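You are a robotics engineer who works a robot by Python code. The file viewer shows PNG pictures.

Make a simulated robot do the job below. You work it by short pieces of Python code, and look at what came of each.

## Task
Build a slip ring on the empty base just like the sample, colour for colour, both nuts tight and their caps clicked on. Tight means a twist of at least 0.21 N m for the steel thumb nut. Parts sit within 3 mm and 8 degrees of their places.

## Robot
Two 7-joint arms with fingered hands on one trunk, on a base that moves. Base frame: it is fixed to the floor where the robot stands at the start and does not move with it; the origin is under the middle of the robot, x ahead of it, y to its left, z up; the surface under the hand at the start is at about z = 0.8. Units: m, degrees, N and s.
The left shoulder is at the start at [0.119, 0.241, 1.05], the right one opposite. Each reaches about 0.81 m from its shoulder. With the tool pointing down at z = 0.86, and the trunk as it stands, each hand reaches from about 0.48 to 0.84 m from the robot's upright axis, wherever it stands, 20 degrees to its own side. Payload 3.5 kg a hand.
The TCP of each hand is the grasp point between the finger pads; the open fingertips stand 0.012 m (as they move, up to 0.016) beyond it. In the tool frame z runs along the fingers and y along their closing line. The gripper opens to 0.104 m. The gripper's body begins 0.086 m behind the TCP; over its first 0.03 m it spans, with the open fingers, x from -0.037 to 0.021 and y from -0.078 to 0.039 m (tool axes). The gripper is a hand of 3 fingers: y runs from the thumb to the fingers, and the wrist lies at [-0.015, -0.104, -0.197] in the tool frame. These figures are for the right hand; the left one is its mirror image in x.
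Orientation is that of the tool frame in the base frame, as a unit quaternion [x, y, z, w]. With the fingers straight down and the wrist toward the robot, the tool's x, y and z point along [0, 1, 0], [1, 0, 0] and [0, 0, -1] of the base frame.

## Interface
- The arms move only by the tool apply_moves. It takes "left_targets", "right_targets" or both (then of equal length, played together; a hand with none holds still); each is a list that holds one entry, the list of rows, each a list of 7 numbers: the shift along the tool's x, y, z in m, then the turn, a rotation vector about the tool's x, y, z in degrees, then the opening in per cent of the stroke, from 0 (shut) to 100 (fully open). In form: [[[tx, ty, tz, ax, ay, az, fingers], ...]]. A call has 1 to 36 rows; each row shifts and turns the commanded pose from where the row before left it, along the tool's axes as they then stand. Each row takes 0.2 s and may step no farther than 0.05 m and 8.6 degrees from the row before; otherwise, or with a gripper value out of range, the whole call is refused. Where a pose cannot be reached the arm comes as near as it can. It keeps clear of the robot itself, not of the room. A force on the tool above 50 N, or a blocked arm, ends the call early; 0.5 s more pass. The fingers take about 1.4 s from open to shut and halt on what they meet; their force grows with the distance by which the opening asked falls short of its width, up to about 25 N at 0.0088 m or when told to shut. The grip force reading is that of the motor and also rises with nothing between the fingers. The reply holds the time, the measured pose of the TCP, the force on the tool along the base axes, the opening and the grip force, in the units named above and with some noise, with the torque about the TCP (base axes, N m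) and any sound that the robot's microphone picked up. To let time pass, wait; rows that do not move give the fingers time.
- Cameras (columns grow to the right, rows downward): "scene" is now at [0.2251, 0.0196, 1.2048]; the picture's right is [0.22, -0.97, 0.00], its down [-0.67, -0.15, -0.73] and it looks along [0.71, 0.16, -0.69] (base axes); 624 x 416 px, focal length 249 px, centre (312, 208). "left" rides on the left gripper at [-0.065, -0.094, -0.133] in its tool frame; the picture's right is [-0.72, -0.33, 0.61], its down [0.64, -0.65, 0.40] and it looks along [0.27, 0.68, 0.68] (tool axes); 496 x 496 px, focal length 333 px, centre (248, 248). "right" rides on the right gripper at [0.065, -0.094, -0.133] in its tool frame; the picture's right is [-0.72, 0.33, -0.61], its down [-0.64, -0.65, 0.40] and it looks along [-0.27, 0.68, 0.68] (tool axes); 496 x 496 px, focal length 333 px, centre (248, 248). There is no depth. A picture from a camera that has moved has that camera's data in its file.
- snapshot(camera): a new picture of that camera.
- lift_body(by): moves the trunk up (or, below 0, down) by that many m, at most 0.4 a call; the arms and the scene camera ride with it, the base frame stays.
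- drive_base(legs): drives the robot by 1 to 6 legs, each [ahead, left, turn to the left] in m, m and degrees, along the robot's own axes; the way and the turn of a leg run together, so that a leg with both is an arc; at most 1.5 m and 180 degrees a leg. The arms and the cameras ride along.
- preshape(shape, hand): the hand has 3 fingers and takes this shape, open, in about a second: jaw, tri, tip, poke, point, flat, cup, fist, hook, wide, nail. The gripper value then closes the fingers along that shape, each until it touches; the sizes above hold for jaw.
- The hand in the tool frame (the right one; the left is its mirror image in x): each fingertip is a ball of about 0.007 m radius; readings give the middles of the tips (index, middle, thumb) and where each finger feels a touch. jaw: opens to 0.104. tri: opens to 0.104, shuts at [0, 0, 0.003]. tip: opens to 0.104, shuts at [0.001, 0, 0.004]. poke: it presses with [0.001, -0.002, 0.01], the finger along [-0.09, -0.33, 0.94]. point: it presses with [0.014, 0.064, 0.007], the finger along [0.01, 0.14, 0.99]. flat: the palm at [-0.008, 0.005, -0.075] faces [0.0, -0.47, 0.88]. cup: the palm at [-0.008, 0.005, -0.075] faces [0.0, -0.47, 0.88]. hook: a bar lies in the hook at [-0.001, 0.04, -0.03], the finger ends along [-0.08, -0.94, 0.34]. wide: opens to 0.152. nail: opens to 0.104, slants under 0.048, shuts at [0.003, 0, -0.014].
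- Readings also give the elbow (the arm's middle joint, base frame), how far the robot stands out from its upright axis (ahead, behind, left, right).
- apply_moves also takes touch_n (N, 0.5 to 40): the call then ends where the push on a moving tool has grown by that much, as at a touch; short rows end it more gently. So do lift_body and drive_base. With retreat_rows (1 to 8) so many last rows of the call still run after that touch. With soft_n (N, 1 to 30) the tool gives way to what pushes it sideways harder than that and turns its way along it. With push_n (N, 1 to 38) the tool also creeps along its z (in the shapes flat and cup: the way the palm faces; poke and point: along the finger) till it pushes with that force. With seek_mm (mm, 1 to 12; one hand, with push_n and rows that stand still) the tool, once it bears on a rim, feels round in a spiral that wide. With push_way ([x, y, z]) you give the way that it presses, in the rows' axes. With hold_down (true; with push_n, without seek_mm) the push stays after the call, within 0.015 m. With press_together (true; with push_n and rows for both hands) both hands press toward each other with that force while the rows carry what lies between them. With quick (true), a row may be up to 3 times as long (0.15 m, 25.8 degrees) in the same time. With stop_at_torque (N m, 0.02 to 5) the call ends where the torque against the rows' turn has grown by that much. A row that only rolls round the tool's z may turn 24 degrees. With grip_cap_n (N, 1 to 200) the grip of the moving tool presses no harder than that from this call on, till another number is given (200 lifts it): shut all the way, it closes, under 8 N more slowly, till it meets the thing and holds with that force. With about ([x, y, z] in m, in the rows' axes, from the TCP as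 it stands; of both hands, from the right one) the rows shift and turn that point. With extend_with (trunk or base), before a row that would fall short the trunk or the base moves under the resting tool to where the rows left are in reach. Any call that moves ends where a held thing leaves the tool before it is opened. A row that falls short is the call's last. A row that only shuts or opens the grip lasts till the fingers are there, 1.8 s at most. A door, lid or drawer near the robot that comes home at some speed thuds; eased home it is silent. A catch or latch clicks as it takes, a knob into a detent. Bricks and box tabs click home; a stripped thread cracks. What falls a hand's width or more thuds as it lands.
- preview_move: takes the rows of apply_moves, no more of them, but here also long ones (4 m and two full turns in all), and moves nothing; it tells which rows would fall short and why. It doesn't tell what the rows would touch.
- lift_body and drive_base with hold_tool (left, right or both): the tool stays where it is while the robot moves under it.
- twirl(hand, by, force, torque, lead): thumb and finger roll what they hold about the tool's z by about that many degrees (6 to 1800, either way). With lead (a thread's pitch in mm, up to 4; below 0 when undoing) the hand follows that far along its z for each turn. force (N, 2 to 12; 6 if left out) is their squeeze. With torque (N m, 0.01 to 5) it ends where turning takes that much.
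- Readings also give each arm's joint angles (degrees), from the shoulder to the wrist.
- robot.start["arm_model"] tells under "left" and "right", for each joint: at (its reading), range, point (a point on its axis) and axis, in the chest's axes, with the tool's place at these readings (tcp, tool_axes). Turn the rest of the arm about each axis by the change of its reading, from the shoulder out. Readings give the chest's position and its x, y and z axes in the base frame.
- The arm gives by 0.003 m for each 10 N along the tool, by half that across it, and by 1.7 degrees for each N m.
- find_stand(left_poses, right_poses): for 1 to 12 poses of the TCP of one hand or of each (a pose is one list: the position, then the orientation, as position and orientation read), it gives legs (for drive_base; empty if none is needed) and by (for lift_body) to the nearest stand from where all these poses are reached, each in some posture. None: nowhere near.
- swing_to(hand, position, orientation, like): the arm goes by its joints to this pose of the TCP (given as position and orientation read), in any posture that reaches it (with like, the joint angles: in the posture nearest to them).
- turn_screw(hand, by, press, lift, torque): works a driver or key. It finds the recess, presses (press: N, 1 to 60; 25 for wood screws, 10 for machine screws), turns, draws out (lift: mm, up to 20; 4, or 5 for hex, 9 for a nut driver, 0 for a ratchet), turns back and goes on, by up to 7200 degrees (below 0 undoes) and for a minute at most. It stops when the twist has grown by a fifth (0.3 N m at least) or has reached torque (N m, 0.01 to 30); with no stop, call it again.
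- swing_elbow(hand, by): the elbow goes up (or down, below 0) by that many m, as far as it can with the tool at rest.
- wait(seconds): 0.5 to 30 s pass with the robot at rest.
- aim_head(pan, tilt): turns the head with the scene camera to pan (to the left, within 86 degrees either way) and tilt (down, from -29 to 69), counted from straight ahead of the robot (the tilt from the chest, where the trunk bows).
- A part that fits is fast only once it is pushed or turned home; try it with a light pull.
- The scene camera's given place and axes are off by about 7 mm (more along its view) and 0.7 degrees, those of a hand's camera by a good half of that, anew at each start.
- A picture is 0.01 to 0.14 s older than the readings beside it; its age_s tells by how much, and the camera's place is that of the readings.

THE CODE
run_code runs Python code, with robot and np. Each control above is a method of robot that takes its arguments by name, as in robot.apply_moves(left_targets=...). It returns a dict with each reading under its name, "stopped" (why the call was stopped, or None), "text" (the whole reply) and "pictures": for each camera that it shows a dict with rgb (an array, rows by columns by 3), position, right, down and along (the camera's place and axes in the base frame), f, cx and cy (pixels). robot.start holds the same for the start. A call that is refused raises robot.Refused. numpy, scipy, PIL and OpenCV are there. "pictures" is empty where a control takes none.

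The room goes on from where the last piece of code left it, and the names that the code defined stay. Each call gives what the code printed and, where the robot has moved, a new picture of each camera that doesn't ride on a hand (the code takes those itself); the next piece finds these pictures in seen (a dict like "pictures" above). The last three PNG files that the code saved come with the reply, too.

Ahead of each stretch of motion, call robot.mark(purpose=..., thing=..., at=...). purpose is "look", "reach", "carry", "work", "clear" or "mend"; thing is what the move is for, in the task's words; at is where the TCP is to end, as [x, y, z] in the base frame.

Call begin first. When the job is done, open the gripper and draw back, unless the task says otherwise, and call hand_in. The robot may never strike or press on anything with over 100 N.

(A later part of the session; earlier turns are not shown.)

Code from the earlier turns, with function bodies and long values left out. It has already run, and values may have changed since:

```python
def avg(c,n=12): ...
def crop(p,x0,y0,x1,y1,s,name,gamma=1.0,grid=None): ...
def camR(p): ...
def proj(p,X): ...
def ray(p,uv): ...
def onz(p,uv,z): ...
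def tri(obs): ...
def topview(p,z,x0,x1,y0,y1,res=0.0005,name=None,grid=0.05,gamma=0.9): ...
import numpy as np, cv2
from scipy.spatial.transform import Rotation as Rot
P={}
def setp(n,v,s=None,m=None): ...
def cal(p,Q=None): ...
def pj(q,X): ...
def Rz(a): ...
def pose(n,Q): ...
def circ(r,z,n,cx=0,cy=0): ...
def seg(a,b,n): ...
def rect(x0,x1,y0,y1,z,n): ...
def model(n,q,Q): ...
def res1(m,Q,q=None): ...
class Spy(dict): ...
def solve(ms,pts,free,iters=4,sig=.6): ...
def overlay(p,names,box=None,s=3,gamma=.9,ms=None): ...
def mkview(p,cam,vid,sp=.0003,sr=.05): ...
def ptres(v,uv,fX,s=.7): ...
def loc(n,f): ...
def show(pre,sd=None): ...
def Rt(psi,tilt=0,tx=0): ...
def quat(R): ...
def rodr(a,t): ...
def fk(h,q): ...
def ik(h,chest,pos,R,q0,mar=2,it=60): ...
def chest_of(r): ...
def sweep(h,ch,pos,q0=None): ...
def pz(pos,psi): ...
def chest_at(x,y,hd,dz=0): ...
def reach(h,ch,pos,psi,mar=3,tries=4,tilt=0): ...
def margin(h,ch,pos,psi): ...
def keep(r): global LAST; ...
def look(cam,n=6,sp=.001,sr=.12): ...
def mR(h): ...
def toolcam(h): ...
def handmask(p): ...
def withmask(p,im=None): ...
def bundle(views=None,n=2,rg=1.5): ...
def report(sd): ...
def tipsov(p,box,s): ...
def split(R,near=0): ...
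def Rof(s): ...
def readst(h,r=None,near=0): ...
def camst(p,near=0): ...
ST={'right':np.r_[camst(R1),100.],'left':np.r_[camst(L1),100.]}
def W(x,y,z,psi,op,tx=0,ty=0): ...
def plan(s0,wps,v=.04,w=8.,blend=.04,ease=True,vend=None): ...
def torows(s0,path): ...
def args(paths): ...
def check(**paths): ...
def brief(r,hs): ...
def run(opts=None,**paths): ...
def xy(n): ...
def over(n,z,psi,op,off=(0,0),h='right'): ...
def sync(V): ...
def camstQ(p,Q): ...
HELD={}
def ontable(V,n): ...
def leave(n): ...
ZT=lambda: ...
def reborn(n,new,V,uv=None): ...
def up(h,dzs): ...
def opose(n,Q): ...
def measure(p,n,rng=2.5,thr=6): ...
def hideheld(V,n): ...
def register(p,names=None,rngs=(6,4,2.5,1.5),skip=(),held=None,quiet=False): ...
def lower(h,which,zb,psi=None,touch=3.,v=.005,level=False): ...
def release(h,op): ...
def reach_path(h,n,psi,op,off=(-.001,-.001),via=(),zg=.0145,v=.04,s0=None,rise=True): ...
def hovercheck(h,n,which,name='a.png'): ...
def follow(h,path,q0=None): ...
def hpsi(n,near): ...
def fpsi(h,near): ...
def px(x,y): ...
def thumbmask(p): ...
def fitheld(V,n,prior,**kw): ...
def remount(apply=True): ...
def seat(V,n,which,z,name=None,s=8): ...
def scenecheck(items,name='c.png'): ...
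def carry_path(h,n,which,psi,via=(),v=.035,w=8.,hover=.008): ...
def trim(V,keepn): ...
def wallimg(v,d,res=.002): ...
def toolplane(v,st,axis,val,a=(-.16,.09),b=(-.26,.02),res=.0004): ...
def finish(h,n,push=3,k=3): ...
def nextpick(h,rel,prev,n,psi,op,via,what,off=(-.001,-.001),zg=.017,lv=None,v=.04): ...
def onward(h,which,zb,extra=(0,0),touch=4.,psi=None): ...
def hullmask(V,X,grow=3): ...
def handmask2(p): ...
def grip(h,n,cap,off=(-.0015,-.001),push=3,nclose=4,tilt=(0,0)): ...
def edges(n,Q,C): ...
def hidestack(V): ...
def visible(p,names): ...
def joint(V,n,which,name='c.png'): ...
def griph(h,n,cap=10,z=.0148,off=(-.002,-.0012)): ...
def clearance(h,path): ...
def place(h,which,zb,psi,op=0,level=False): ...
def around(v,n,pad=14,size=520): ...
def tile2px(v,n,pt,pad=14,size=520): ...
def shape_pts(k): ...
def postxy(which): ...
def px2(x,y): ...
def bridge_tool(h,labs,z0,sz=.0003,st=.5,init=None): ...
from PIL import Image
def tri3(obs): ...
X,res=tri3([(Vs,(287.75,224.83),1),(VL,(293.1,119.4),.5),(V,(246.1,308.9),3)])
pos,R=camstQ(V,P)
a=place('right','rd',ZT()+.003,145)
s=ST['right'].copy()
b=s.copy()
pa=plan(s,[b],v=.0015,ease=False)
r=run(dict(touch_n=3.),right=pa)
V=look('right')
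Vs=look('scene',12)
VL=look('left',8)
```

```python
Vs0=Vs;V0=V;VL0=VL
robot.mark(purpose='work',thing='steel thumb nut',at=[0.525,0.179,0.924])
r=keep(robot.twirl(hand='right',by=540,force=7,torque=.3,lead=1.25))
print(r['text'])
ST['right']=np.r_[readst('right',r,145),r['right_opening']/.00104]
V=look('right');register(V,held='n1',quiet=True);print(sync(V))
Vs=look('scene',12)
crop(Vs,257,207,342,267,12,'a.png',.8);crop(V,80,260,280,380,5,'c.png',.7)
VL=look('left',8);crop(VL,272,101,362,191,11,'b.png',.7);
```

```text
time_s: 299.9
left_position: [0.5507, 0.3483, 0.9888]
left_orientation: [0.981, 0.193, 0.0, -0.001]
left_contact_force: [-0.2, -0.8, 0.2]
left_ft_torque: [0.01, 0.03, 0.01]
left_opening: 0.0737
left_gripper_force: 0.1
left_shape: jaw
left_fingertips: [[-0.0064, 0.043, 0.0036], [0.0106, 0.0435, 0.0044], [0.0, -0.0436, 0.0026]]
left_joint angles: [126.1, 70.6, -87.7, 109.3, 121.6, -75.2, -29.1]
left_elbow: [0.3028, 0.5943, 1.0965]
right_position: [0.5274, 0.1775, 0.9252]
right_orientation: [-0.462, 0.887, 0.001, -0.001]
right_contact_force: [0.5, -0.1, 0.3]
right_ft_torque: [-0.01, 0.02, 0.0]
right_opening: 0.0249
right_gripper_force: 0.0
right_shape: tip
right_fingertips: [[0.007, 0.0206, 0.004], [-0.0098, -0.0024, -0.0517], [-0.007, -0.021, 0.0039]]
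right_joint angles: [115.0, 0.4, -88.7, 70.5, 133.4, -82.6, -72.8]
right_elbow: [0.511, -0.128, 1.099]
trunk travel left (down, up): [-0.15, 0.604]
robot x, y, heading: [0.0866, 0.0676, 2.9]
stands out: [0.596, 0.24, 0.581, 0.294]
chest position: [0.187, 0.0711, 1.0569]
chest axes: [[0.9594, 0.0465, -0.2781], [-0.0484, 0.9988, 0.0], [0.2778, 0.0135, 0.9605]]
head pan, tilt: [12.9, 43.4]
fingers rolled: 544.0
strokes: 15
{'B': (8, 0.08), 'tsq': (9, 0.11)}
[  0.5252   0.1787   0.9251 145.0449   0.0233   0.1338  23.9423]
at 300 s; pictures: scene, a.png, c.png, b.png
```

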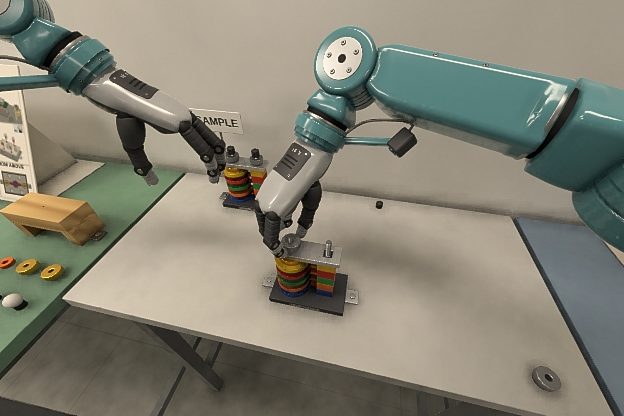

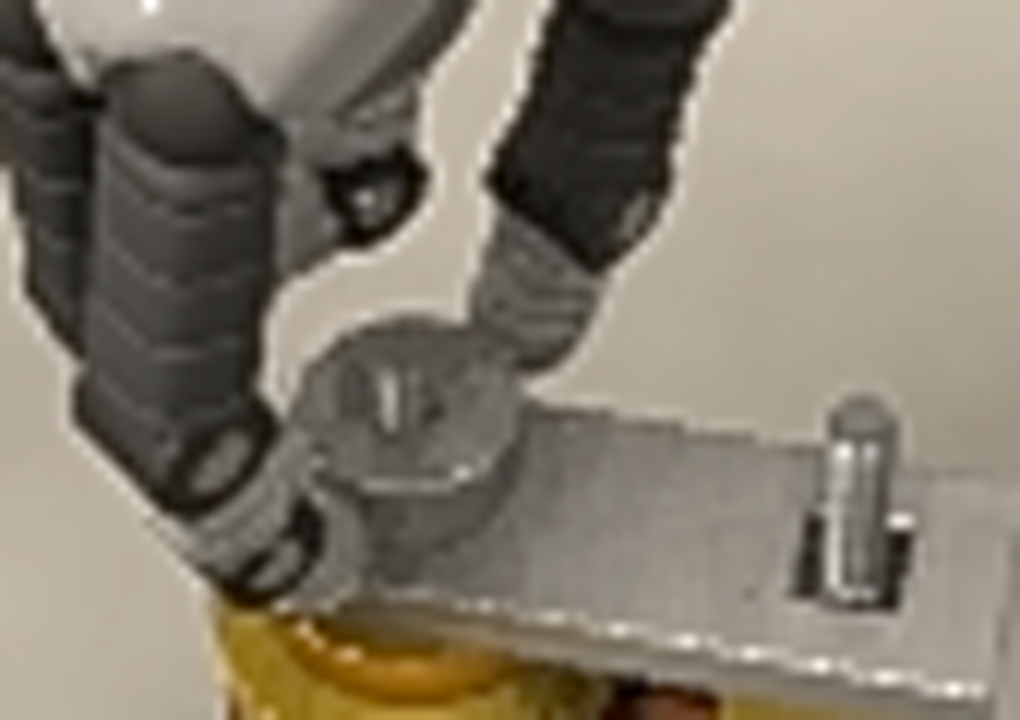

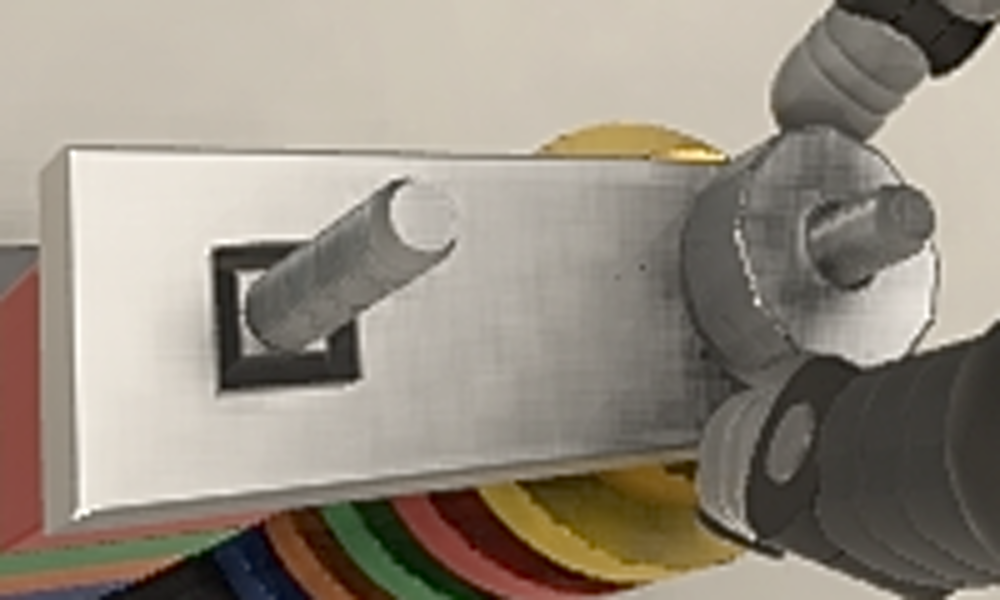

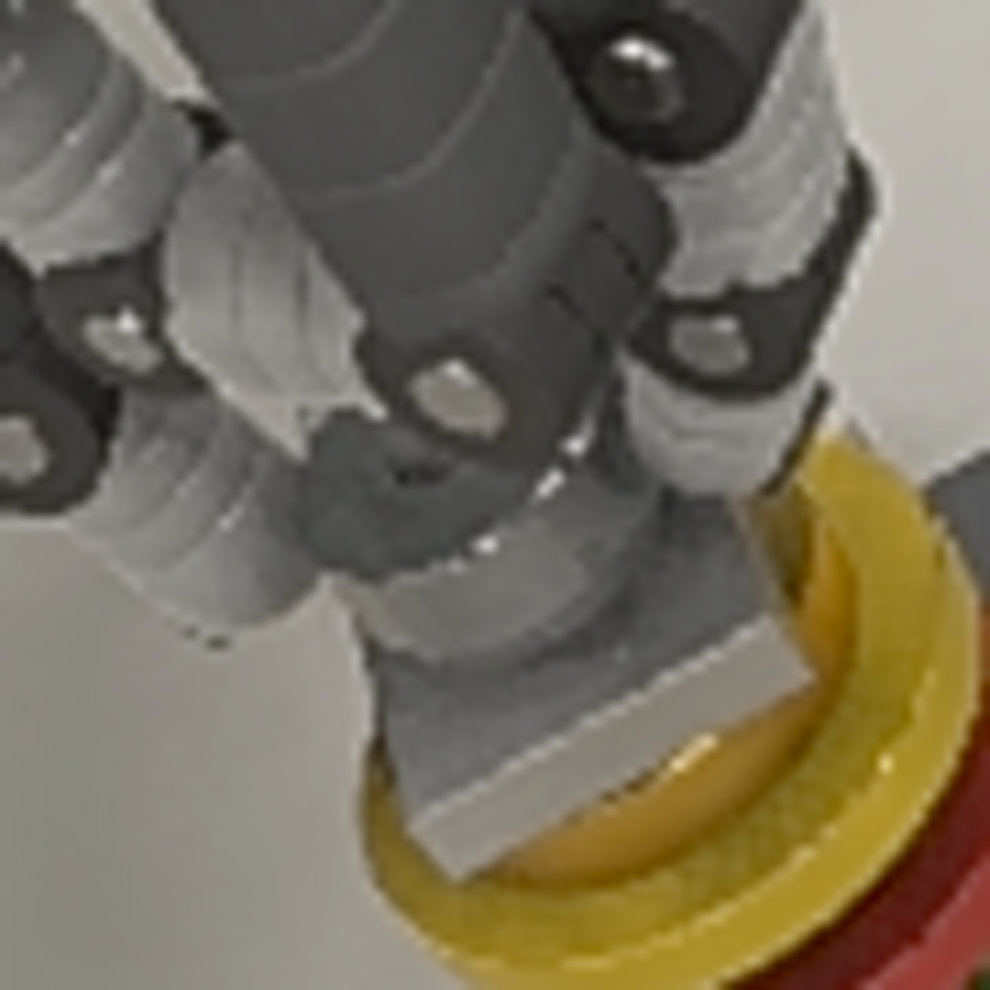

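```python
Vs1=Vs;V1=V;VL1=VL
r=keep(robot.twirl(hand='right',by=1080,force=7,torque=.3,lead=1.25))
def tw(r): print('\n'.join(l for l in r['text'].split('\n') if not l.startswith(('left','trunk','robot x','stands','chest','head'))))
tw(r)
ST['right']=np.r_[readst('right',r,145),r['right_opening']/.00104]
V=look('right');register(V,held='n1',quiet=True);print(sync(V))
Vs=look('scene',12)
crop(Vs,257,207,342,267,12,'a.png',.8);crop(V,80,260,280,380,5,'c.png',.7)
VL=look('left',8);crop(VL,272,101,362,191,11,'b.png',.7);
```

```text
time_s: 365.4
right_position: [0.5389, 0.1649, 0.9246]
right_orientation: [0.692, 0.722, 0.004, 0.0]
right_contact_force: [0.5, -4.5, 1.0]
right_mean force: [-1.61, -4.22, 0.0]
right_ft_torque: [-0.01, 0.0, -0.02]
right_opening: 0.0011
right_gripper_force: 8.9
right_shape: tip
right_fingertips: [[0.0032, 0.0002, 0.0026], [-0.0084, -0.002, -0.0593], [-0.0028, -0.0185, 0.0031]]
right_touch: [[0.0049, -0.0025, 0.0028], -, [0.002, -0.0148, 0.0031]]
right_joint angles: [118.0, -0.3, -85.7, 108.4, 66.8, -101.7, 105.7]
right_elbow: [0.5118, -0.127, 1.115]
fingers rolled: 924.0
strokes: 20
stopped: the grip shut on nothing
{'c1': (30, 0.14), 'B': (7, 0.22), 'trd': (1, 2.12)}
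[ 0.5388  0.1652  0.9251  2.3258  0.1458 -0.3083  1.0577]
at 365 s; pictures: scene, a.png, c.png, b.png
```

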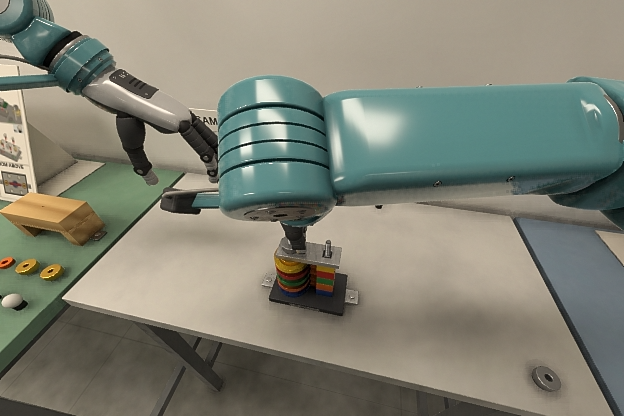

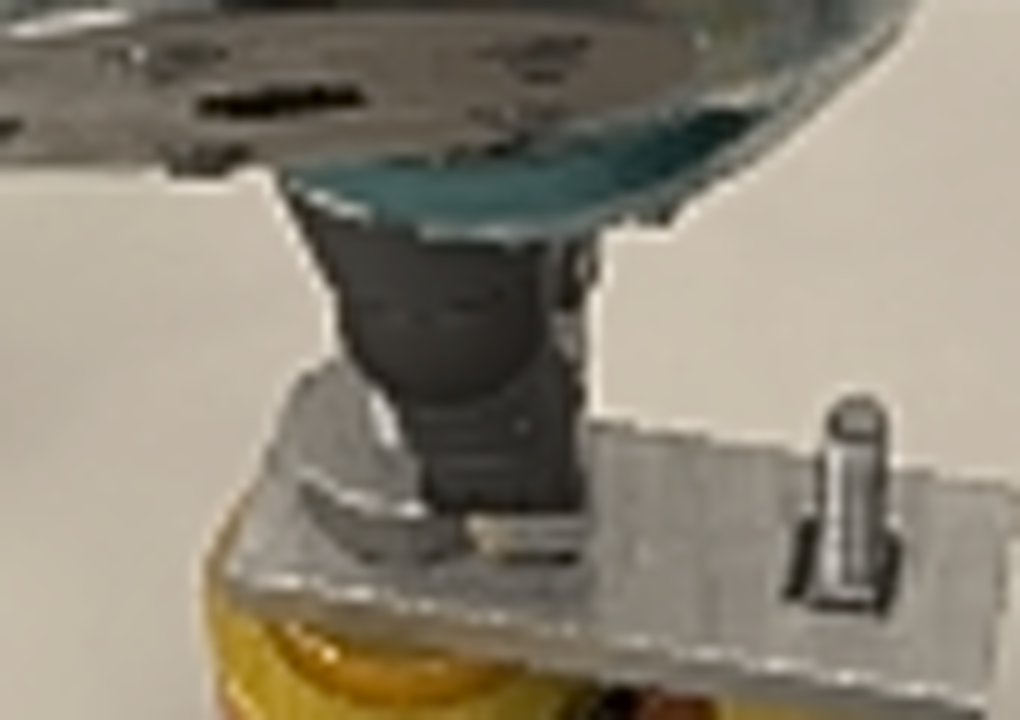

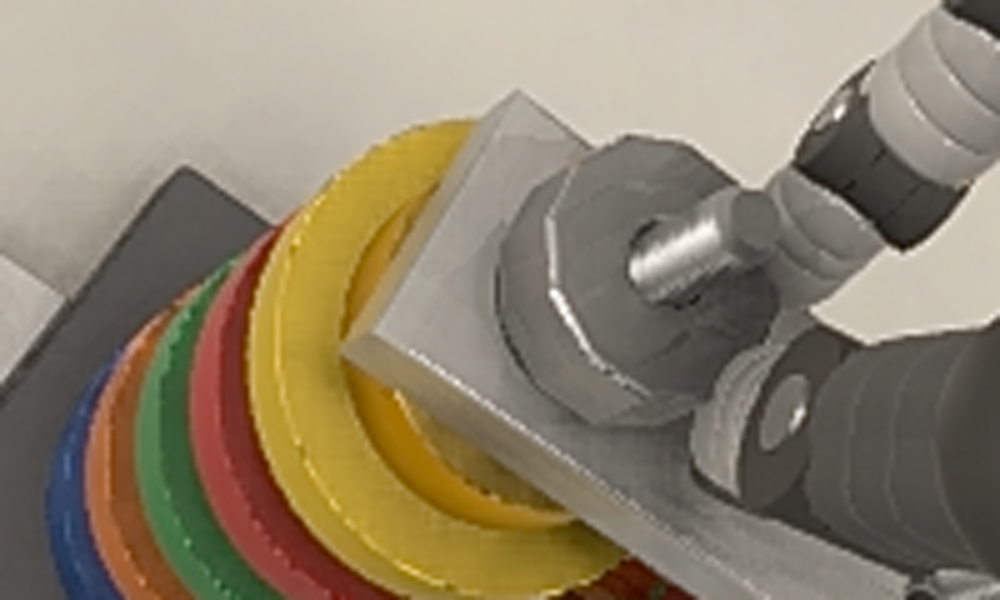

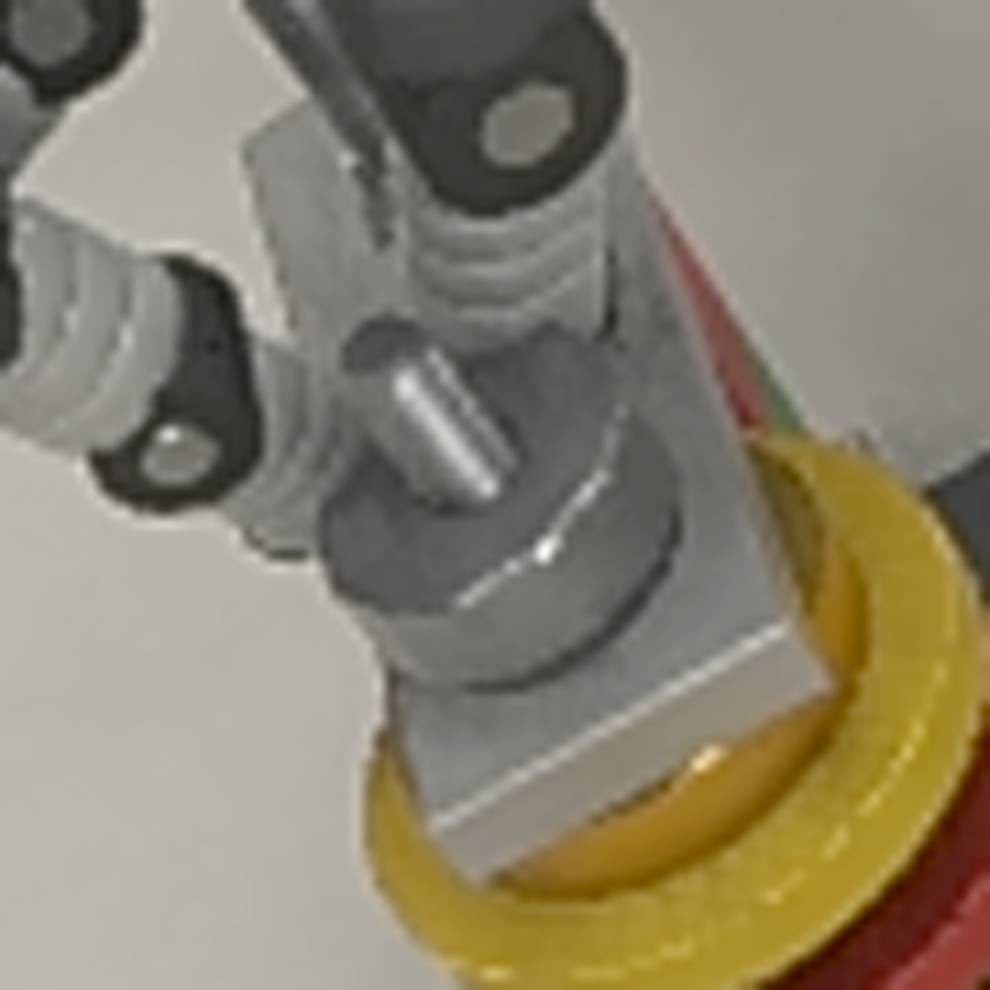

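```python
robot.mark(purpose='mend',thing='steel thumb nut',at=[0.5254,0.1791,0.9235])
r=keep(robot.preshape(shape='jaw',hand='right'));tw(r)
ST['right']=np.r_[readst('right',r,0),100]
V=look('right');register(V,quiet=False);print(sync(V))
Vs=look('scene',12);register(Vs,quiet=True)
VL=look('left',8);register(VL,quiet=True)
Image.fromarray(overlay(V,V['objs']+['trd'],None,2,.8)).save('a.png')
crop(V,150,250,270,370,8,'c.png',.7,grid=10);crop(VL,272,101,362,191,11,'b.png',.7,grid=10);
```

```text
time_s: 366.3
right_position: [0.5382, 0.1675, 0.9254]
right_orientation: [0.692, 0.722, 0.004, -0.001]
right_contact_force: [0.0, 0.7, -0.3]
right_ft_torque: [-0.02, -0.01, 0.02]
right_opening: 0.0968
right_gripper_force: 0.1
right_shape: jaw
right_fingertips: [[0.0068, 0.0547, 0.0048], [-0.0106, 0.0556, 0.0051], [-0.0012, -0.0556, 0.0031]]
right_joint angles: [118.0, -0.5, -85.6, 108.2, 66.8, -101.6, 105.9]
right_elbow: [0.5152, -0.123, 1.1163]
R130.p0=0.69±0.29  R130.r0=0.02±0.06  R130.p1=-0.00±0.29  R130.r1=-0.02±0.05  R130.p2=0.53±0.46  R130.r2=-0.10±0.05
{'c1': (30, 0.12), 'c2': (15, 0.14), 'B': (7, 0.1), 'trd': (17, 0.06)}
[  0.5378   0.1668   0.9254   2.3273   0.4056  -0.3282 100.    ]
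{'n2': (64, 0.23), 'c1': (13, 0.85), 'c2': (19, 0.22), 'B': (28, 0.15), 'trd': (6, 0.34), 'tsq': (24, 0.21)}
{'n2': (65, 0.15), 'c1': (17, 0.12), 'B': (19, 0.25), 'tsq': (24, 0.13)}
at 369 s; pictures: scene, a.png, c.png, b.png
```

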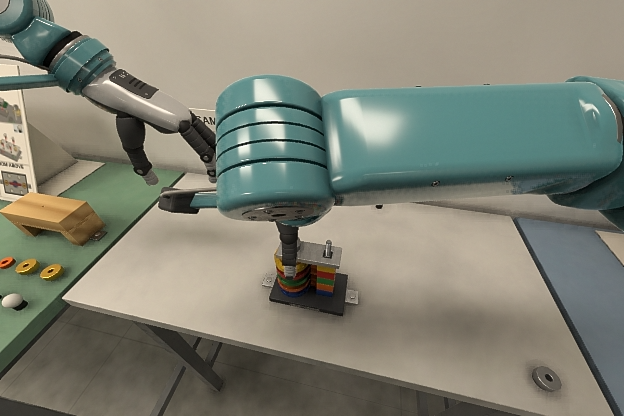

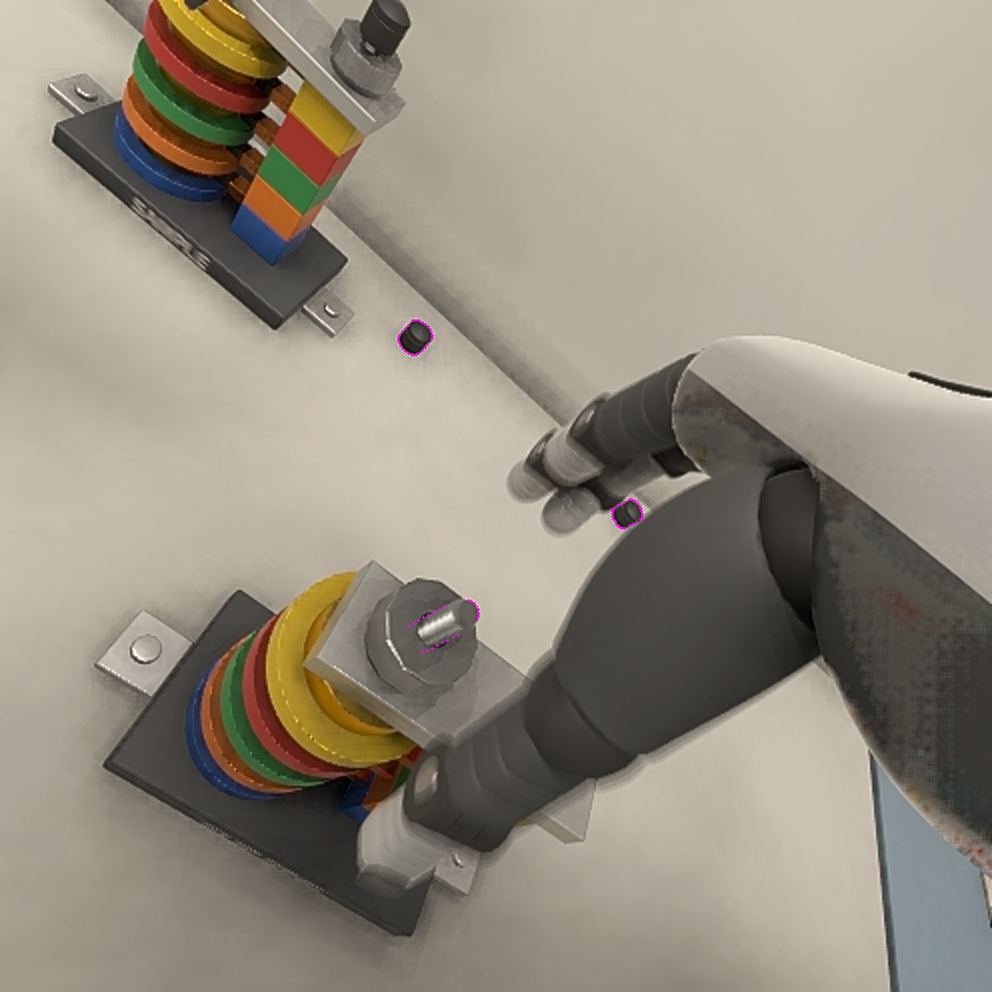

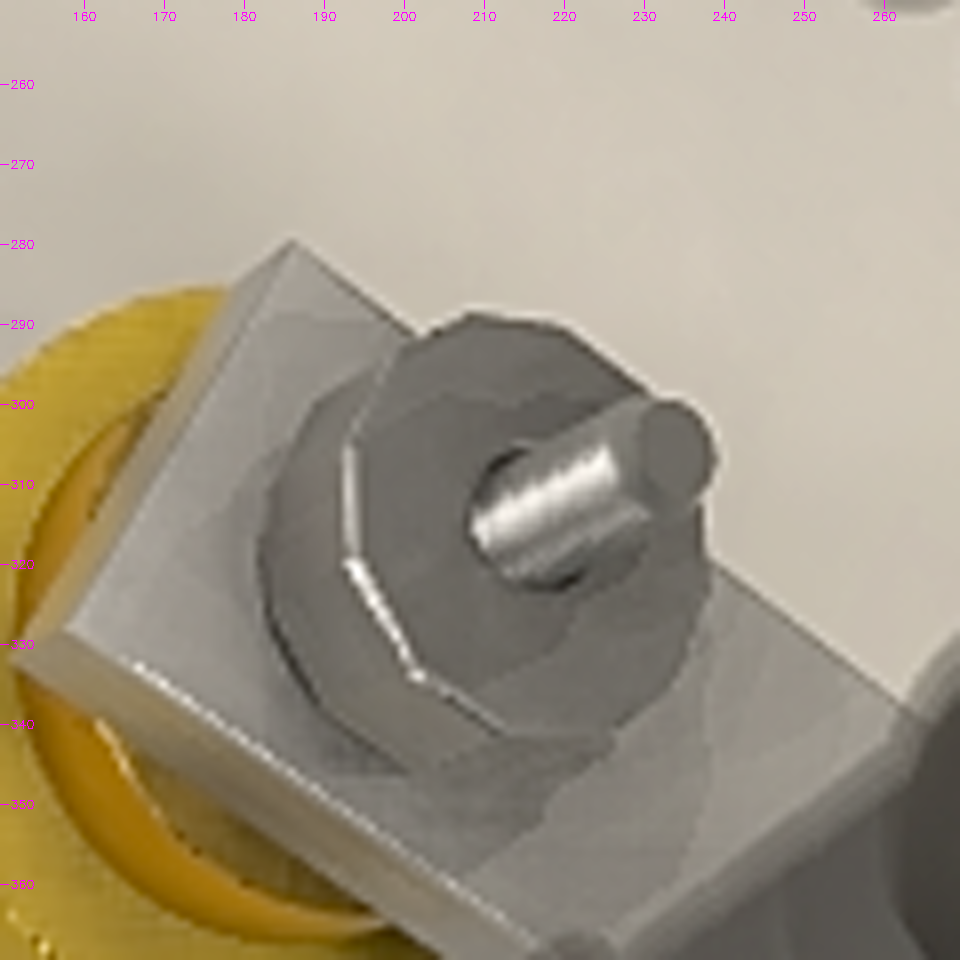

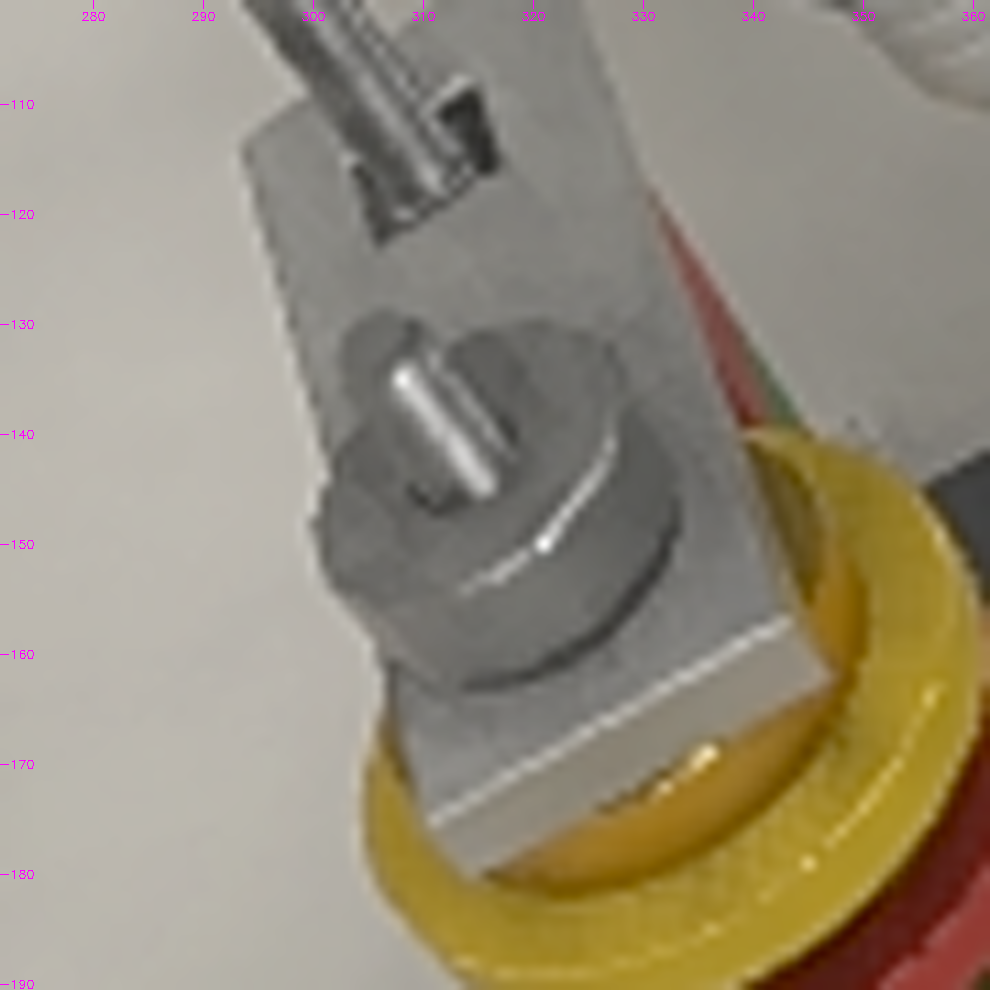

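```python
def cpx(x,y,x0,y0,s): return (x0+x/s-.5,y0+y/s-.5)
def rayq(p,uv):
    q=cal(p);d=q['R']@np.array([(uv[0]-q['cx'])/q['f'],(uv[1]-q['cy'])/q['f'],1]);return q['position'],d/np.linalg.norm(d)
def onplane(p,uv,z):
    o,d=rayq(p,uv);return o+d*(z-o[2])/d[2]
def onaxis(p,uv,c):
    o,d=rayq(p,uv);t=((c-o[:2])@d[:2])/(d[:2]@d[:2]);X=o+d*t;return X[2],(X[:2]-c)*1e3
print('nut top',onaxis(V,cpx(538,520,150,250,8),postxy('rd')))
for z in(.923,.924,.925):
    Xs=np.array([onplane(V,cpx(*u,150,250,8),z)[:2] for u in[(348,448),(352,565),(418,680),(505,735),(710,565),(570,328),(473,313),(398,350)]])
    A=np.c_[2*Xs,np.ones(len(Xs))];s_=np.linalg.lstsq(A,(Xs**2).sum(1),rcond=None)[0];print(z,(s_[:2]-postxy('rd'))*1e3,np.sqrt(s_[2]+s_[:2]@s_[:2]))
c1_,e1=tri3([(V,cpx(293,241,150,250,8),1),(VL,cpx(432,824,272,101,11),1)]);c2_,e2=tri3([(V,cpx(70,627,150,250,8),1),(VL,cpx(790,620,272,101,11),1)])
print(c1_,e1,c2_,e2)
Rb=Rot.from_euler('z',P['B.a']).as_matrix()[:2,:2];B0=np.array([P['B.x'],P['B.y']])
for c in(c1_,c2_,onplane(VL,cpx(243,145,272,101,11),.9095)): print('in base axes mm',Rb.T@(c[:2]-B0)*1e3,c[2])
crop(Vs,257,217,352,277,11,'a.png',.8,grid=10);crop(V,230,330,330,430,8,'c.png',.7,grid=10);crop(VL,272,71,362,161,11,'b.png',.7,grid=10);
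```

```text
nut top (np.float64(0.9225069565115517), array([0.1148, 0.2102]))
0.923 [-0.3926  0.5683] 0.013740155388635305
0.924 [-1.0731  0.9393] 0.013638406857822883
0.925 [-1.7535  1.3103] 0.013536658326992957
[0.5388 0.1997 0.9097] [array([-0.35, -0.59]), array([-0.39, -0.48])] [0.5077 0.1973 0.9091] [array([-0.19, -0.72]), array([-0.29, -0.49])]
in base axes mm [14.5724 46.7055] 0.9097429939053957
in base axes mm [-16.6116  46.167 ] 0.9091152770223018
in base axes mm [ 15.5914 -45.9281] 0.9095
at 369 s; pictures: a.png, c.png, b.png
```

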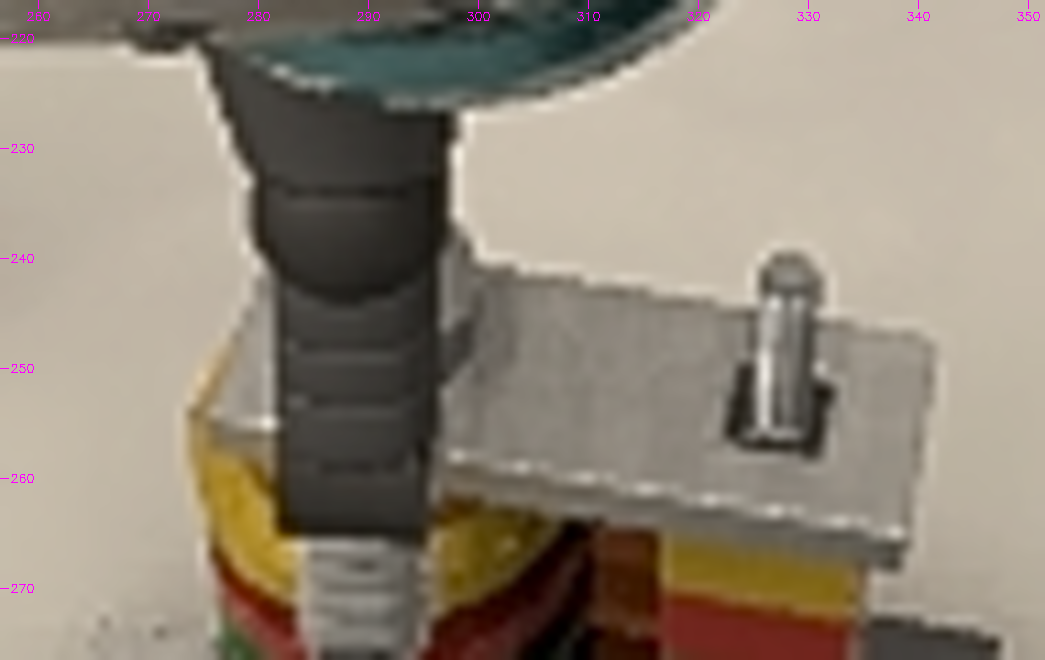

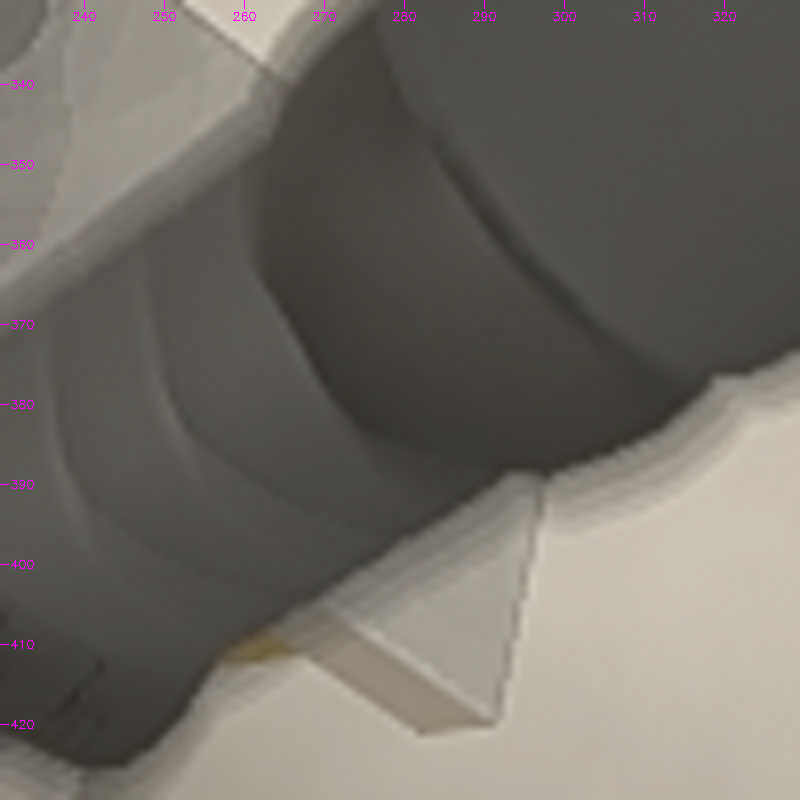

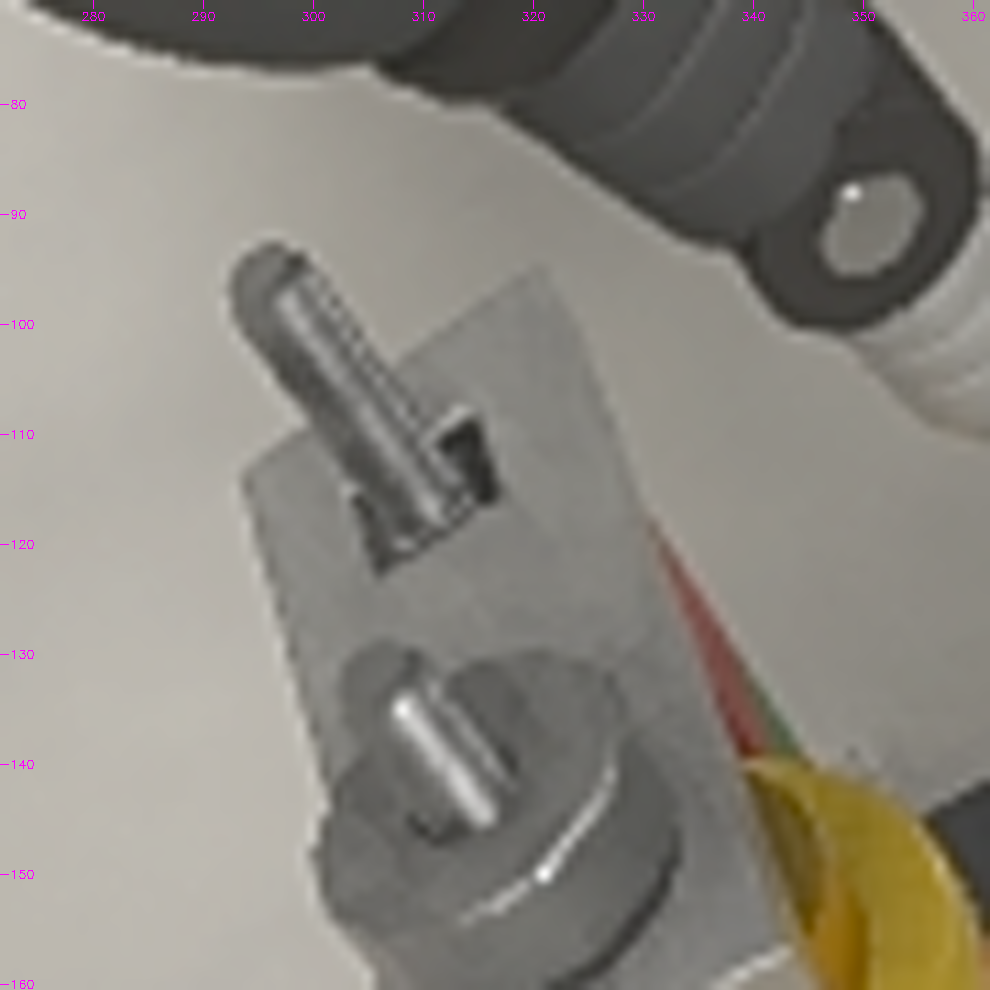

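```python
def atnut(which,psi,op,z=.923,off=(-.0018,-.0005)):
    c=postxy(which)-(Rt(psi)@[off[0],off[1],0])[:2];return W(c[0],c[1],z,psi,op)
g=atnut('rd',55,42,.9232)
m=atnut('rd',30,60,.925)
pa=plan(ST['right'],[m,g],v=.01,w=8,blend=.01)
robot.mark(purpose='reach',thing='steel thumb nut',at=[float(x) for x in g[:3]])
if check(right=pa):
    r=run(right=pa);print(r['right_fingertips'])
    V=look('right');register(V,quiet=False);print(camst(V,55),g)
    Image.fromarray(overlay(V,V['objs']+['trd'],None,2,.8)).save('a.png')
    VL=look('left',8);crop(VL,262,91,372,201,9,'b.png',.7,grid=10);
```

```text
right 9 rows; near: {'rd': (0.013, 'thumb'), 'sq': (0.02, 'thumb')}
right t 371.6 read [ 0.523   0.1797  0.9214 54.9776 -0.2185  0.0689] est [ 0.5242  0.1806  0.9232 55.      0.      0.     42.    ] F [-0.2, 0.0, 0.1] open 0.0424 grip 0.0 q [112.1, 12.0, -81.9, 113.0, 70.3, -72.6, 52.6]
  {"right joints allow a turn about the tool's z of": [120.0, -140.0]}
[[0.0062, 0.029, 0.0039], [-0.011, 0.0291, 0.0047], [-0.0002, -0.0297, 0.0029]]
R133.p0=0.09±0.20  R133.r0=0.03±0.05  R133.p1=0.90±0.15  R133.r1=-0.06±0.04  R133.p2=0.08±0.23  R133.r2=-0.05±0.04
{'c2': (30, 0.13), 'B': (22, 0.11), 'trd': (6, 0.67), 'tsq': (24, 0.19)}
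[ 0.523   0.1807  0.9219 55.1089 -0.036   0.0041] [ 0.5242  0.1806  0.9232 55.      0.      0.     42.    ]
at 372 s; pictures: scene, a.png, b.png
```

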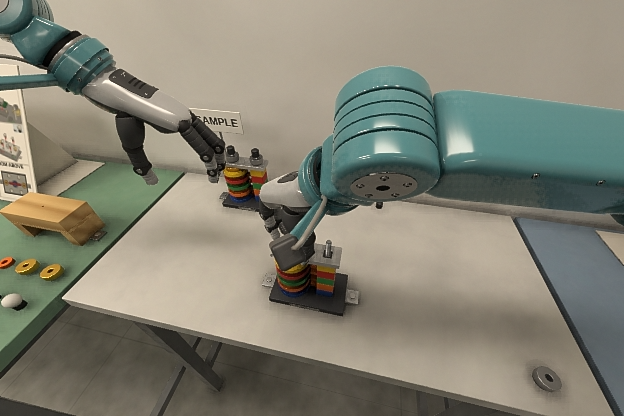

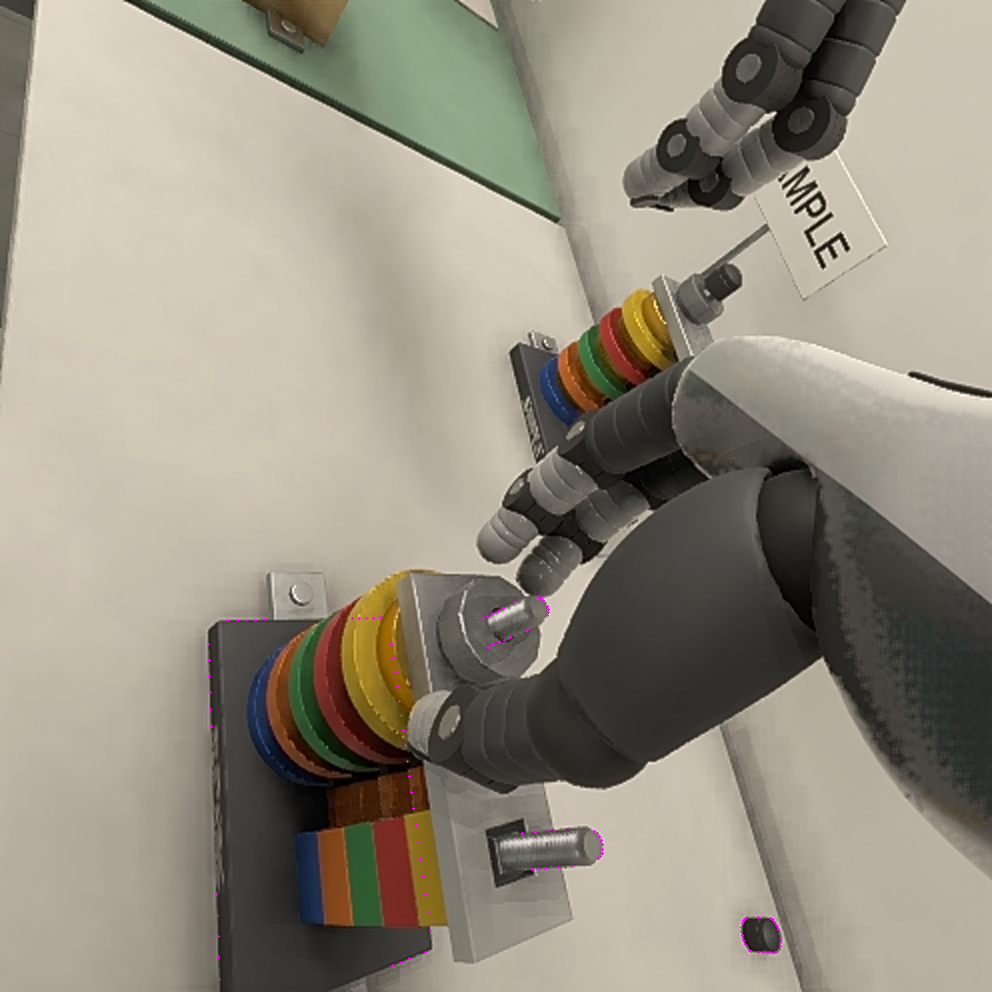

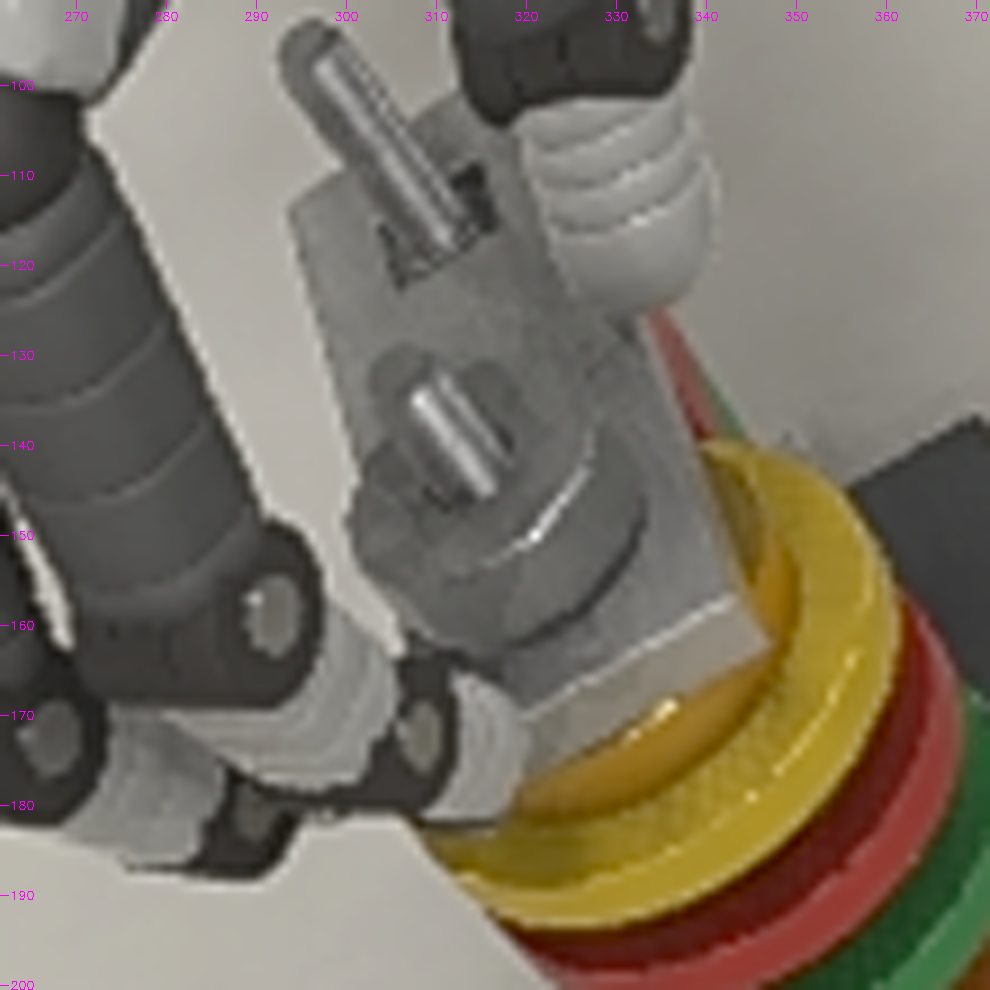

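```python
sync(V)
g=atnut('rd',55,42,.9226);c=g.copy();c[6]=0
robot.mark(purpose='work',thing='steel thumb nut',at=[float(x) for x in g[:3]])
r=run(dict(grip_cap_n=200),right=np.array([g,c,c,c]));print(r['right_fingertips'],r['right_ft_torque'])
V=look('right');register(V,quiet=True);print(camst(V,55),g)
crop(V,170,240,320,390,6,'c.png',.7,grid=10);Vg=V
```

```text
right t 373.5 read [ 0.5231  0.1806  0.9218 54.9776 -0.2185  0.0689] est [ 0.5242  0.1806  0.9226 55.      0.      0.      0.    ] F [-0.3, 0.1, 0.4] open 0.0192 grip 17.2 q [112.1, 11.9, -81.8, 112.8, 70.4, -72.6, 52.4]
  {'left_mean force': [0.24, -0.14, 0.18], 'right_mean force': [-0.42, 0.39, -0.59], 'right_touch': [[0.0029, 0.014, 0.0042], [-0.0081, 0.0125, 0.0027], [0.0002, -0.0129, 0.003]], "right joints allow a turn about the tool's z of": [120.0, -140.0]}
[[0.0058, 0.0162, 0.0035], [-0.0108, 0.0159, 0.0035], [0.0003, -0.0178, 0.0039]] [0.01, -0.04, 0.03]
{'c2': (30, 0.13), 'B': (19, 0.11), 'trd': (3, 0.86), 'tsq': (25, 0.13)}
[ 0.5238  0.1813  0.9227 55.1348 -0.0514  0.0166] [ 0.5242  0.1806  0.9226 55.      0.      0.     42.    ]
at 374 s; pictures: scene, c.png
```

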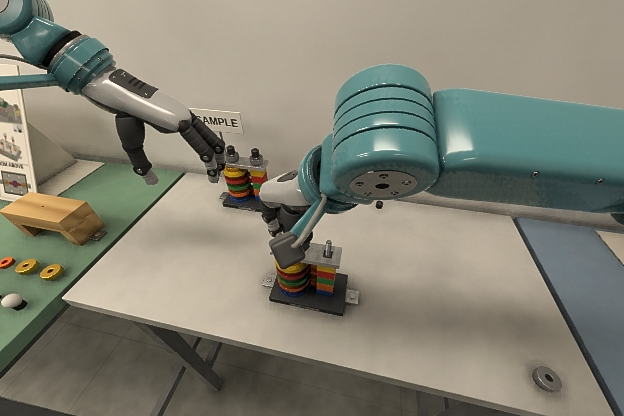

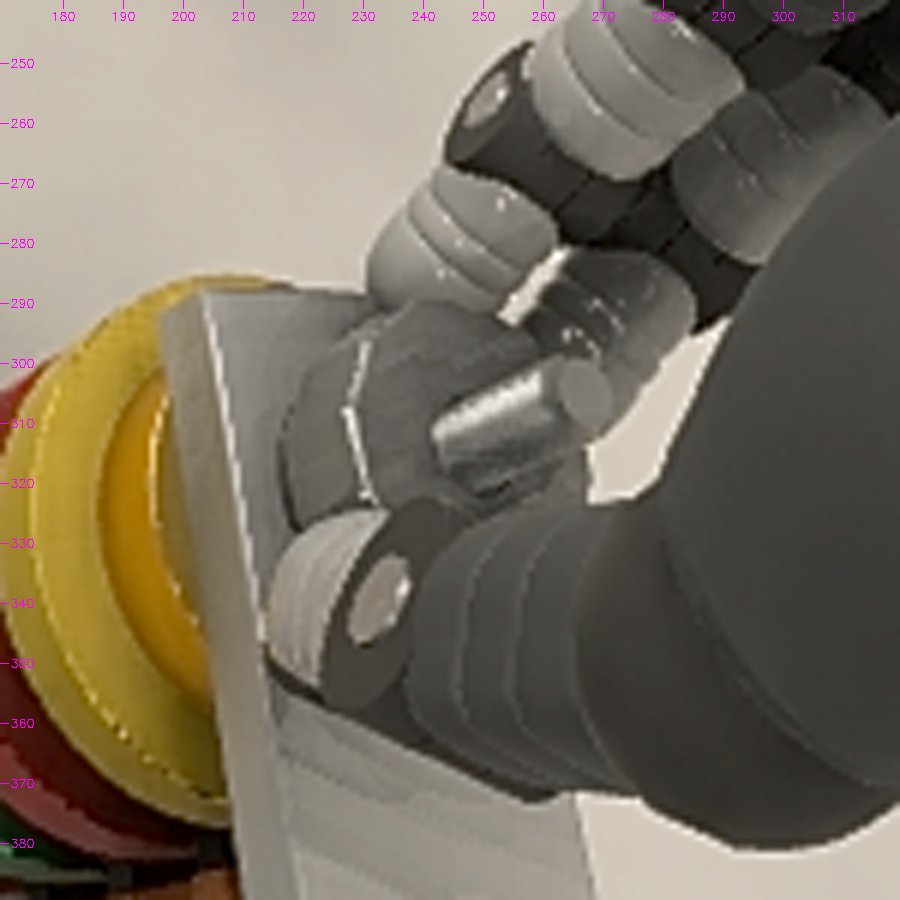

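```python
sync(V);s0=ST['right'].copy()
cax=s0[:2]+(Rt(s0[3])@[-.0018,-.0005,0])[:2]
def turnpath(s0,deg,step,off=(-.0018,-.0005)):
    cax=s0[:2]+(Rt(s0[3])@[off[0],off[1],0])[:2];out=[]
    for k in range(1,int(round(deg/step))+1):
        s=s0.copy();s[3]=s0[3]-k*step;s[:2]=cax-(Rt(s[3])@[off[0],off[1],0])[:2];out.append(s)
    return np.array(out)
pa=turnpath(s0,50,2.5)
if check(right=pa):
    r=run(dict(stop_at_torque=.28),right=pa);tw(r)
    V=look('right');register(V,quiet=True);print(camst(V,55))
    crop(V,170,240,320,390,6,'c.png',.7,grid=10)
    VL=look('left',8);crop(VL,262,91,372,201,9,'b.png',.7,grid=10);
```

```text
right 20 rows; near: {'rd': (0.004, 'thumb'), 'sq': (0.023, 'thumb')}
right t 376.6 read [ 0.5236  0.1824  0.9237 34.3068  0.4168  0.2983] est [ 0.5236  0.1824  0.9237 34.3068  0.4168  0.2983  0.    ] F [-1.0, 5.3, -0.1] open 0.0165 grip 24.4 q [114.2, 6.7, -83.9, 113.4, 64.6, -83.8, 77.1]
STOPPED stopped in row 10 (right hand): the torque grew by the amount asked; the commanded pose is now the measured one {'right_touch': [[0.0047, 0.0111, 0.0038], [-0.009, 0.0124, 0.0037], [0.0036, -0.0112, 0.0018]], "right joints allow a turn about the tool's z of": [90.0, -160.0], 'stopped in row 10 (right hand)': 'the torque grew by the amount asked; the commanded pose is now the measured one'}
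time_s: 376.6
right_position: [0.5236, 0.1824, 0.9237]
right_orientation: [0.467, 0.884, 0.002, -0.004]
right_contact_force: [-1.0, 5.3, -0.1]
right_ft_torque: [-0.06, 0.0, 0.07]
right_opening: 0.0165
right_gripper_force: 24.4
right_shape: jaw
right_fingertips: [[0.0058, 0.0142, 0.0038], [-0.0108, 0.0159, 0.0035], [0.0054, -0.0149, 0.0016]]
right_touch: [[0.0047, 0.0111, 0.0038], [-0.009, 0.0124, 0.0037], [0.0036, -0.0112, 0.0018]]
right_joint angles: [114.2, 6.7, -83.9, 113.4, 64.6, -83.8, 77.1]
right_elbow: [0.5163, -0.1577, 1.1004]
right joints allow a turn about the tool's z of: [90.0, -160.0]
stopped in row 10 (right hand): the torque grew by the amount asked; the commanded pose is now the measured one
{'B': (23, 0.01), 'tsq': (25, 0.12)}
[ 0.524   0.1824  0.923  34.2536  0.2648  0.3055]
at 377 s; pictures: scene, c.png, b.png
```

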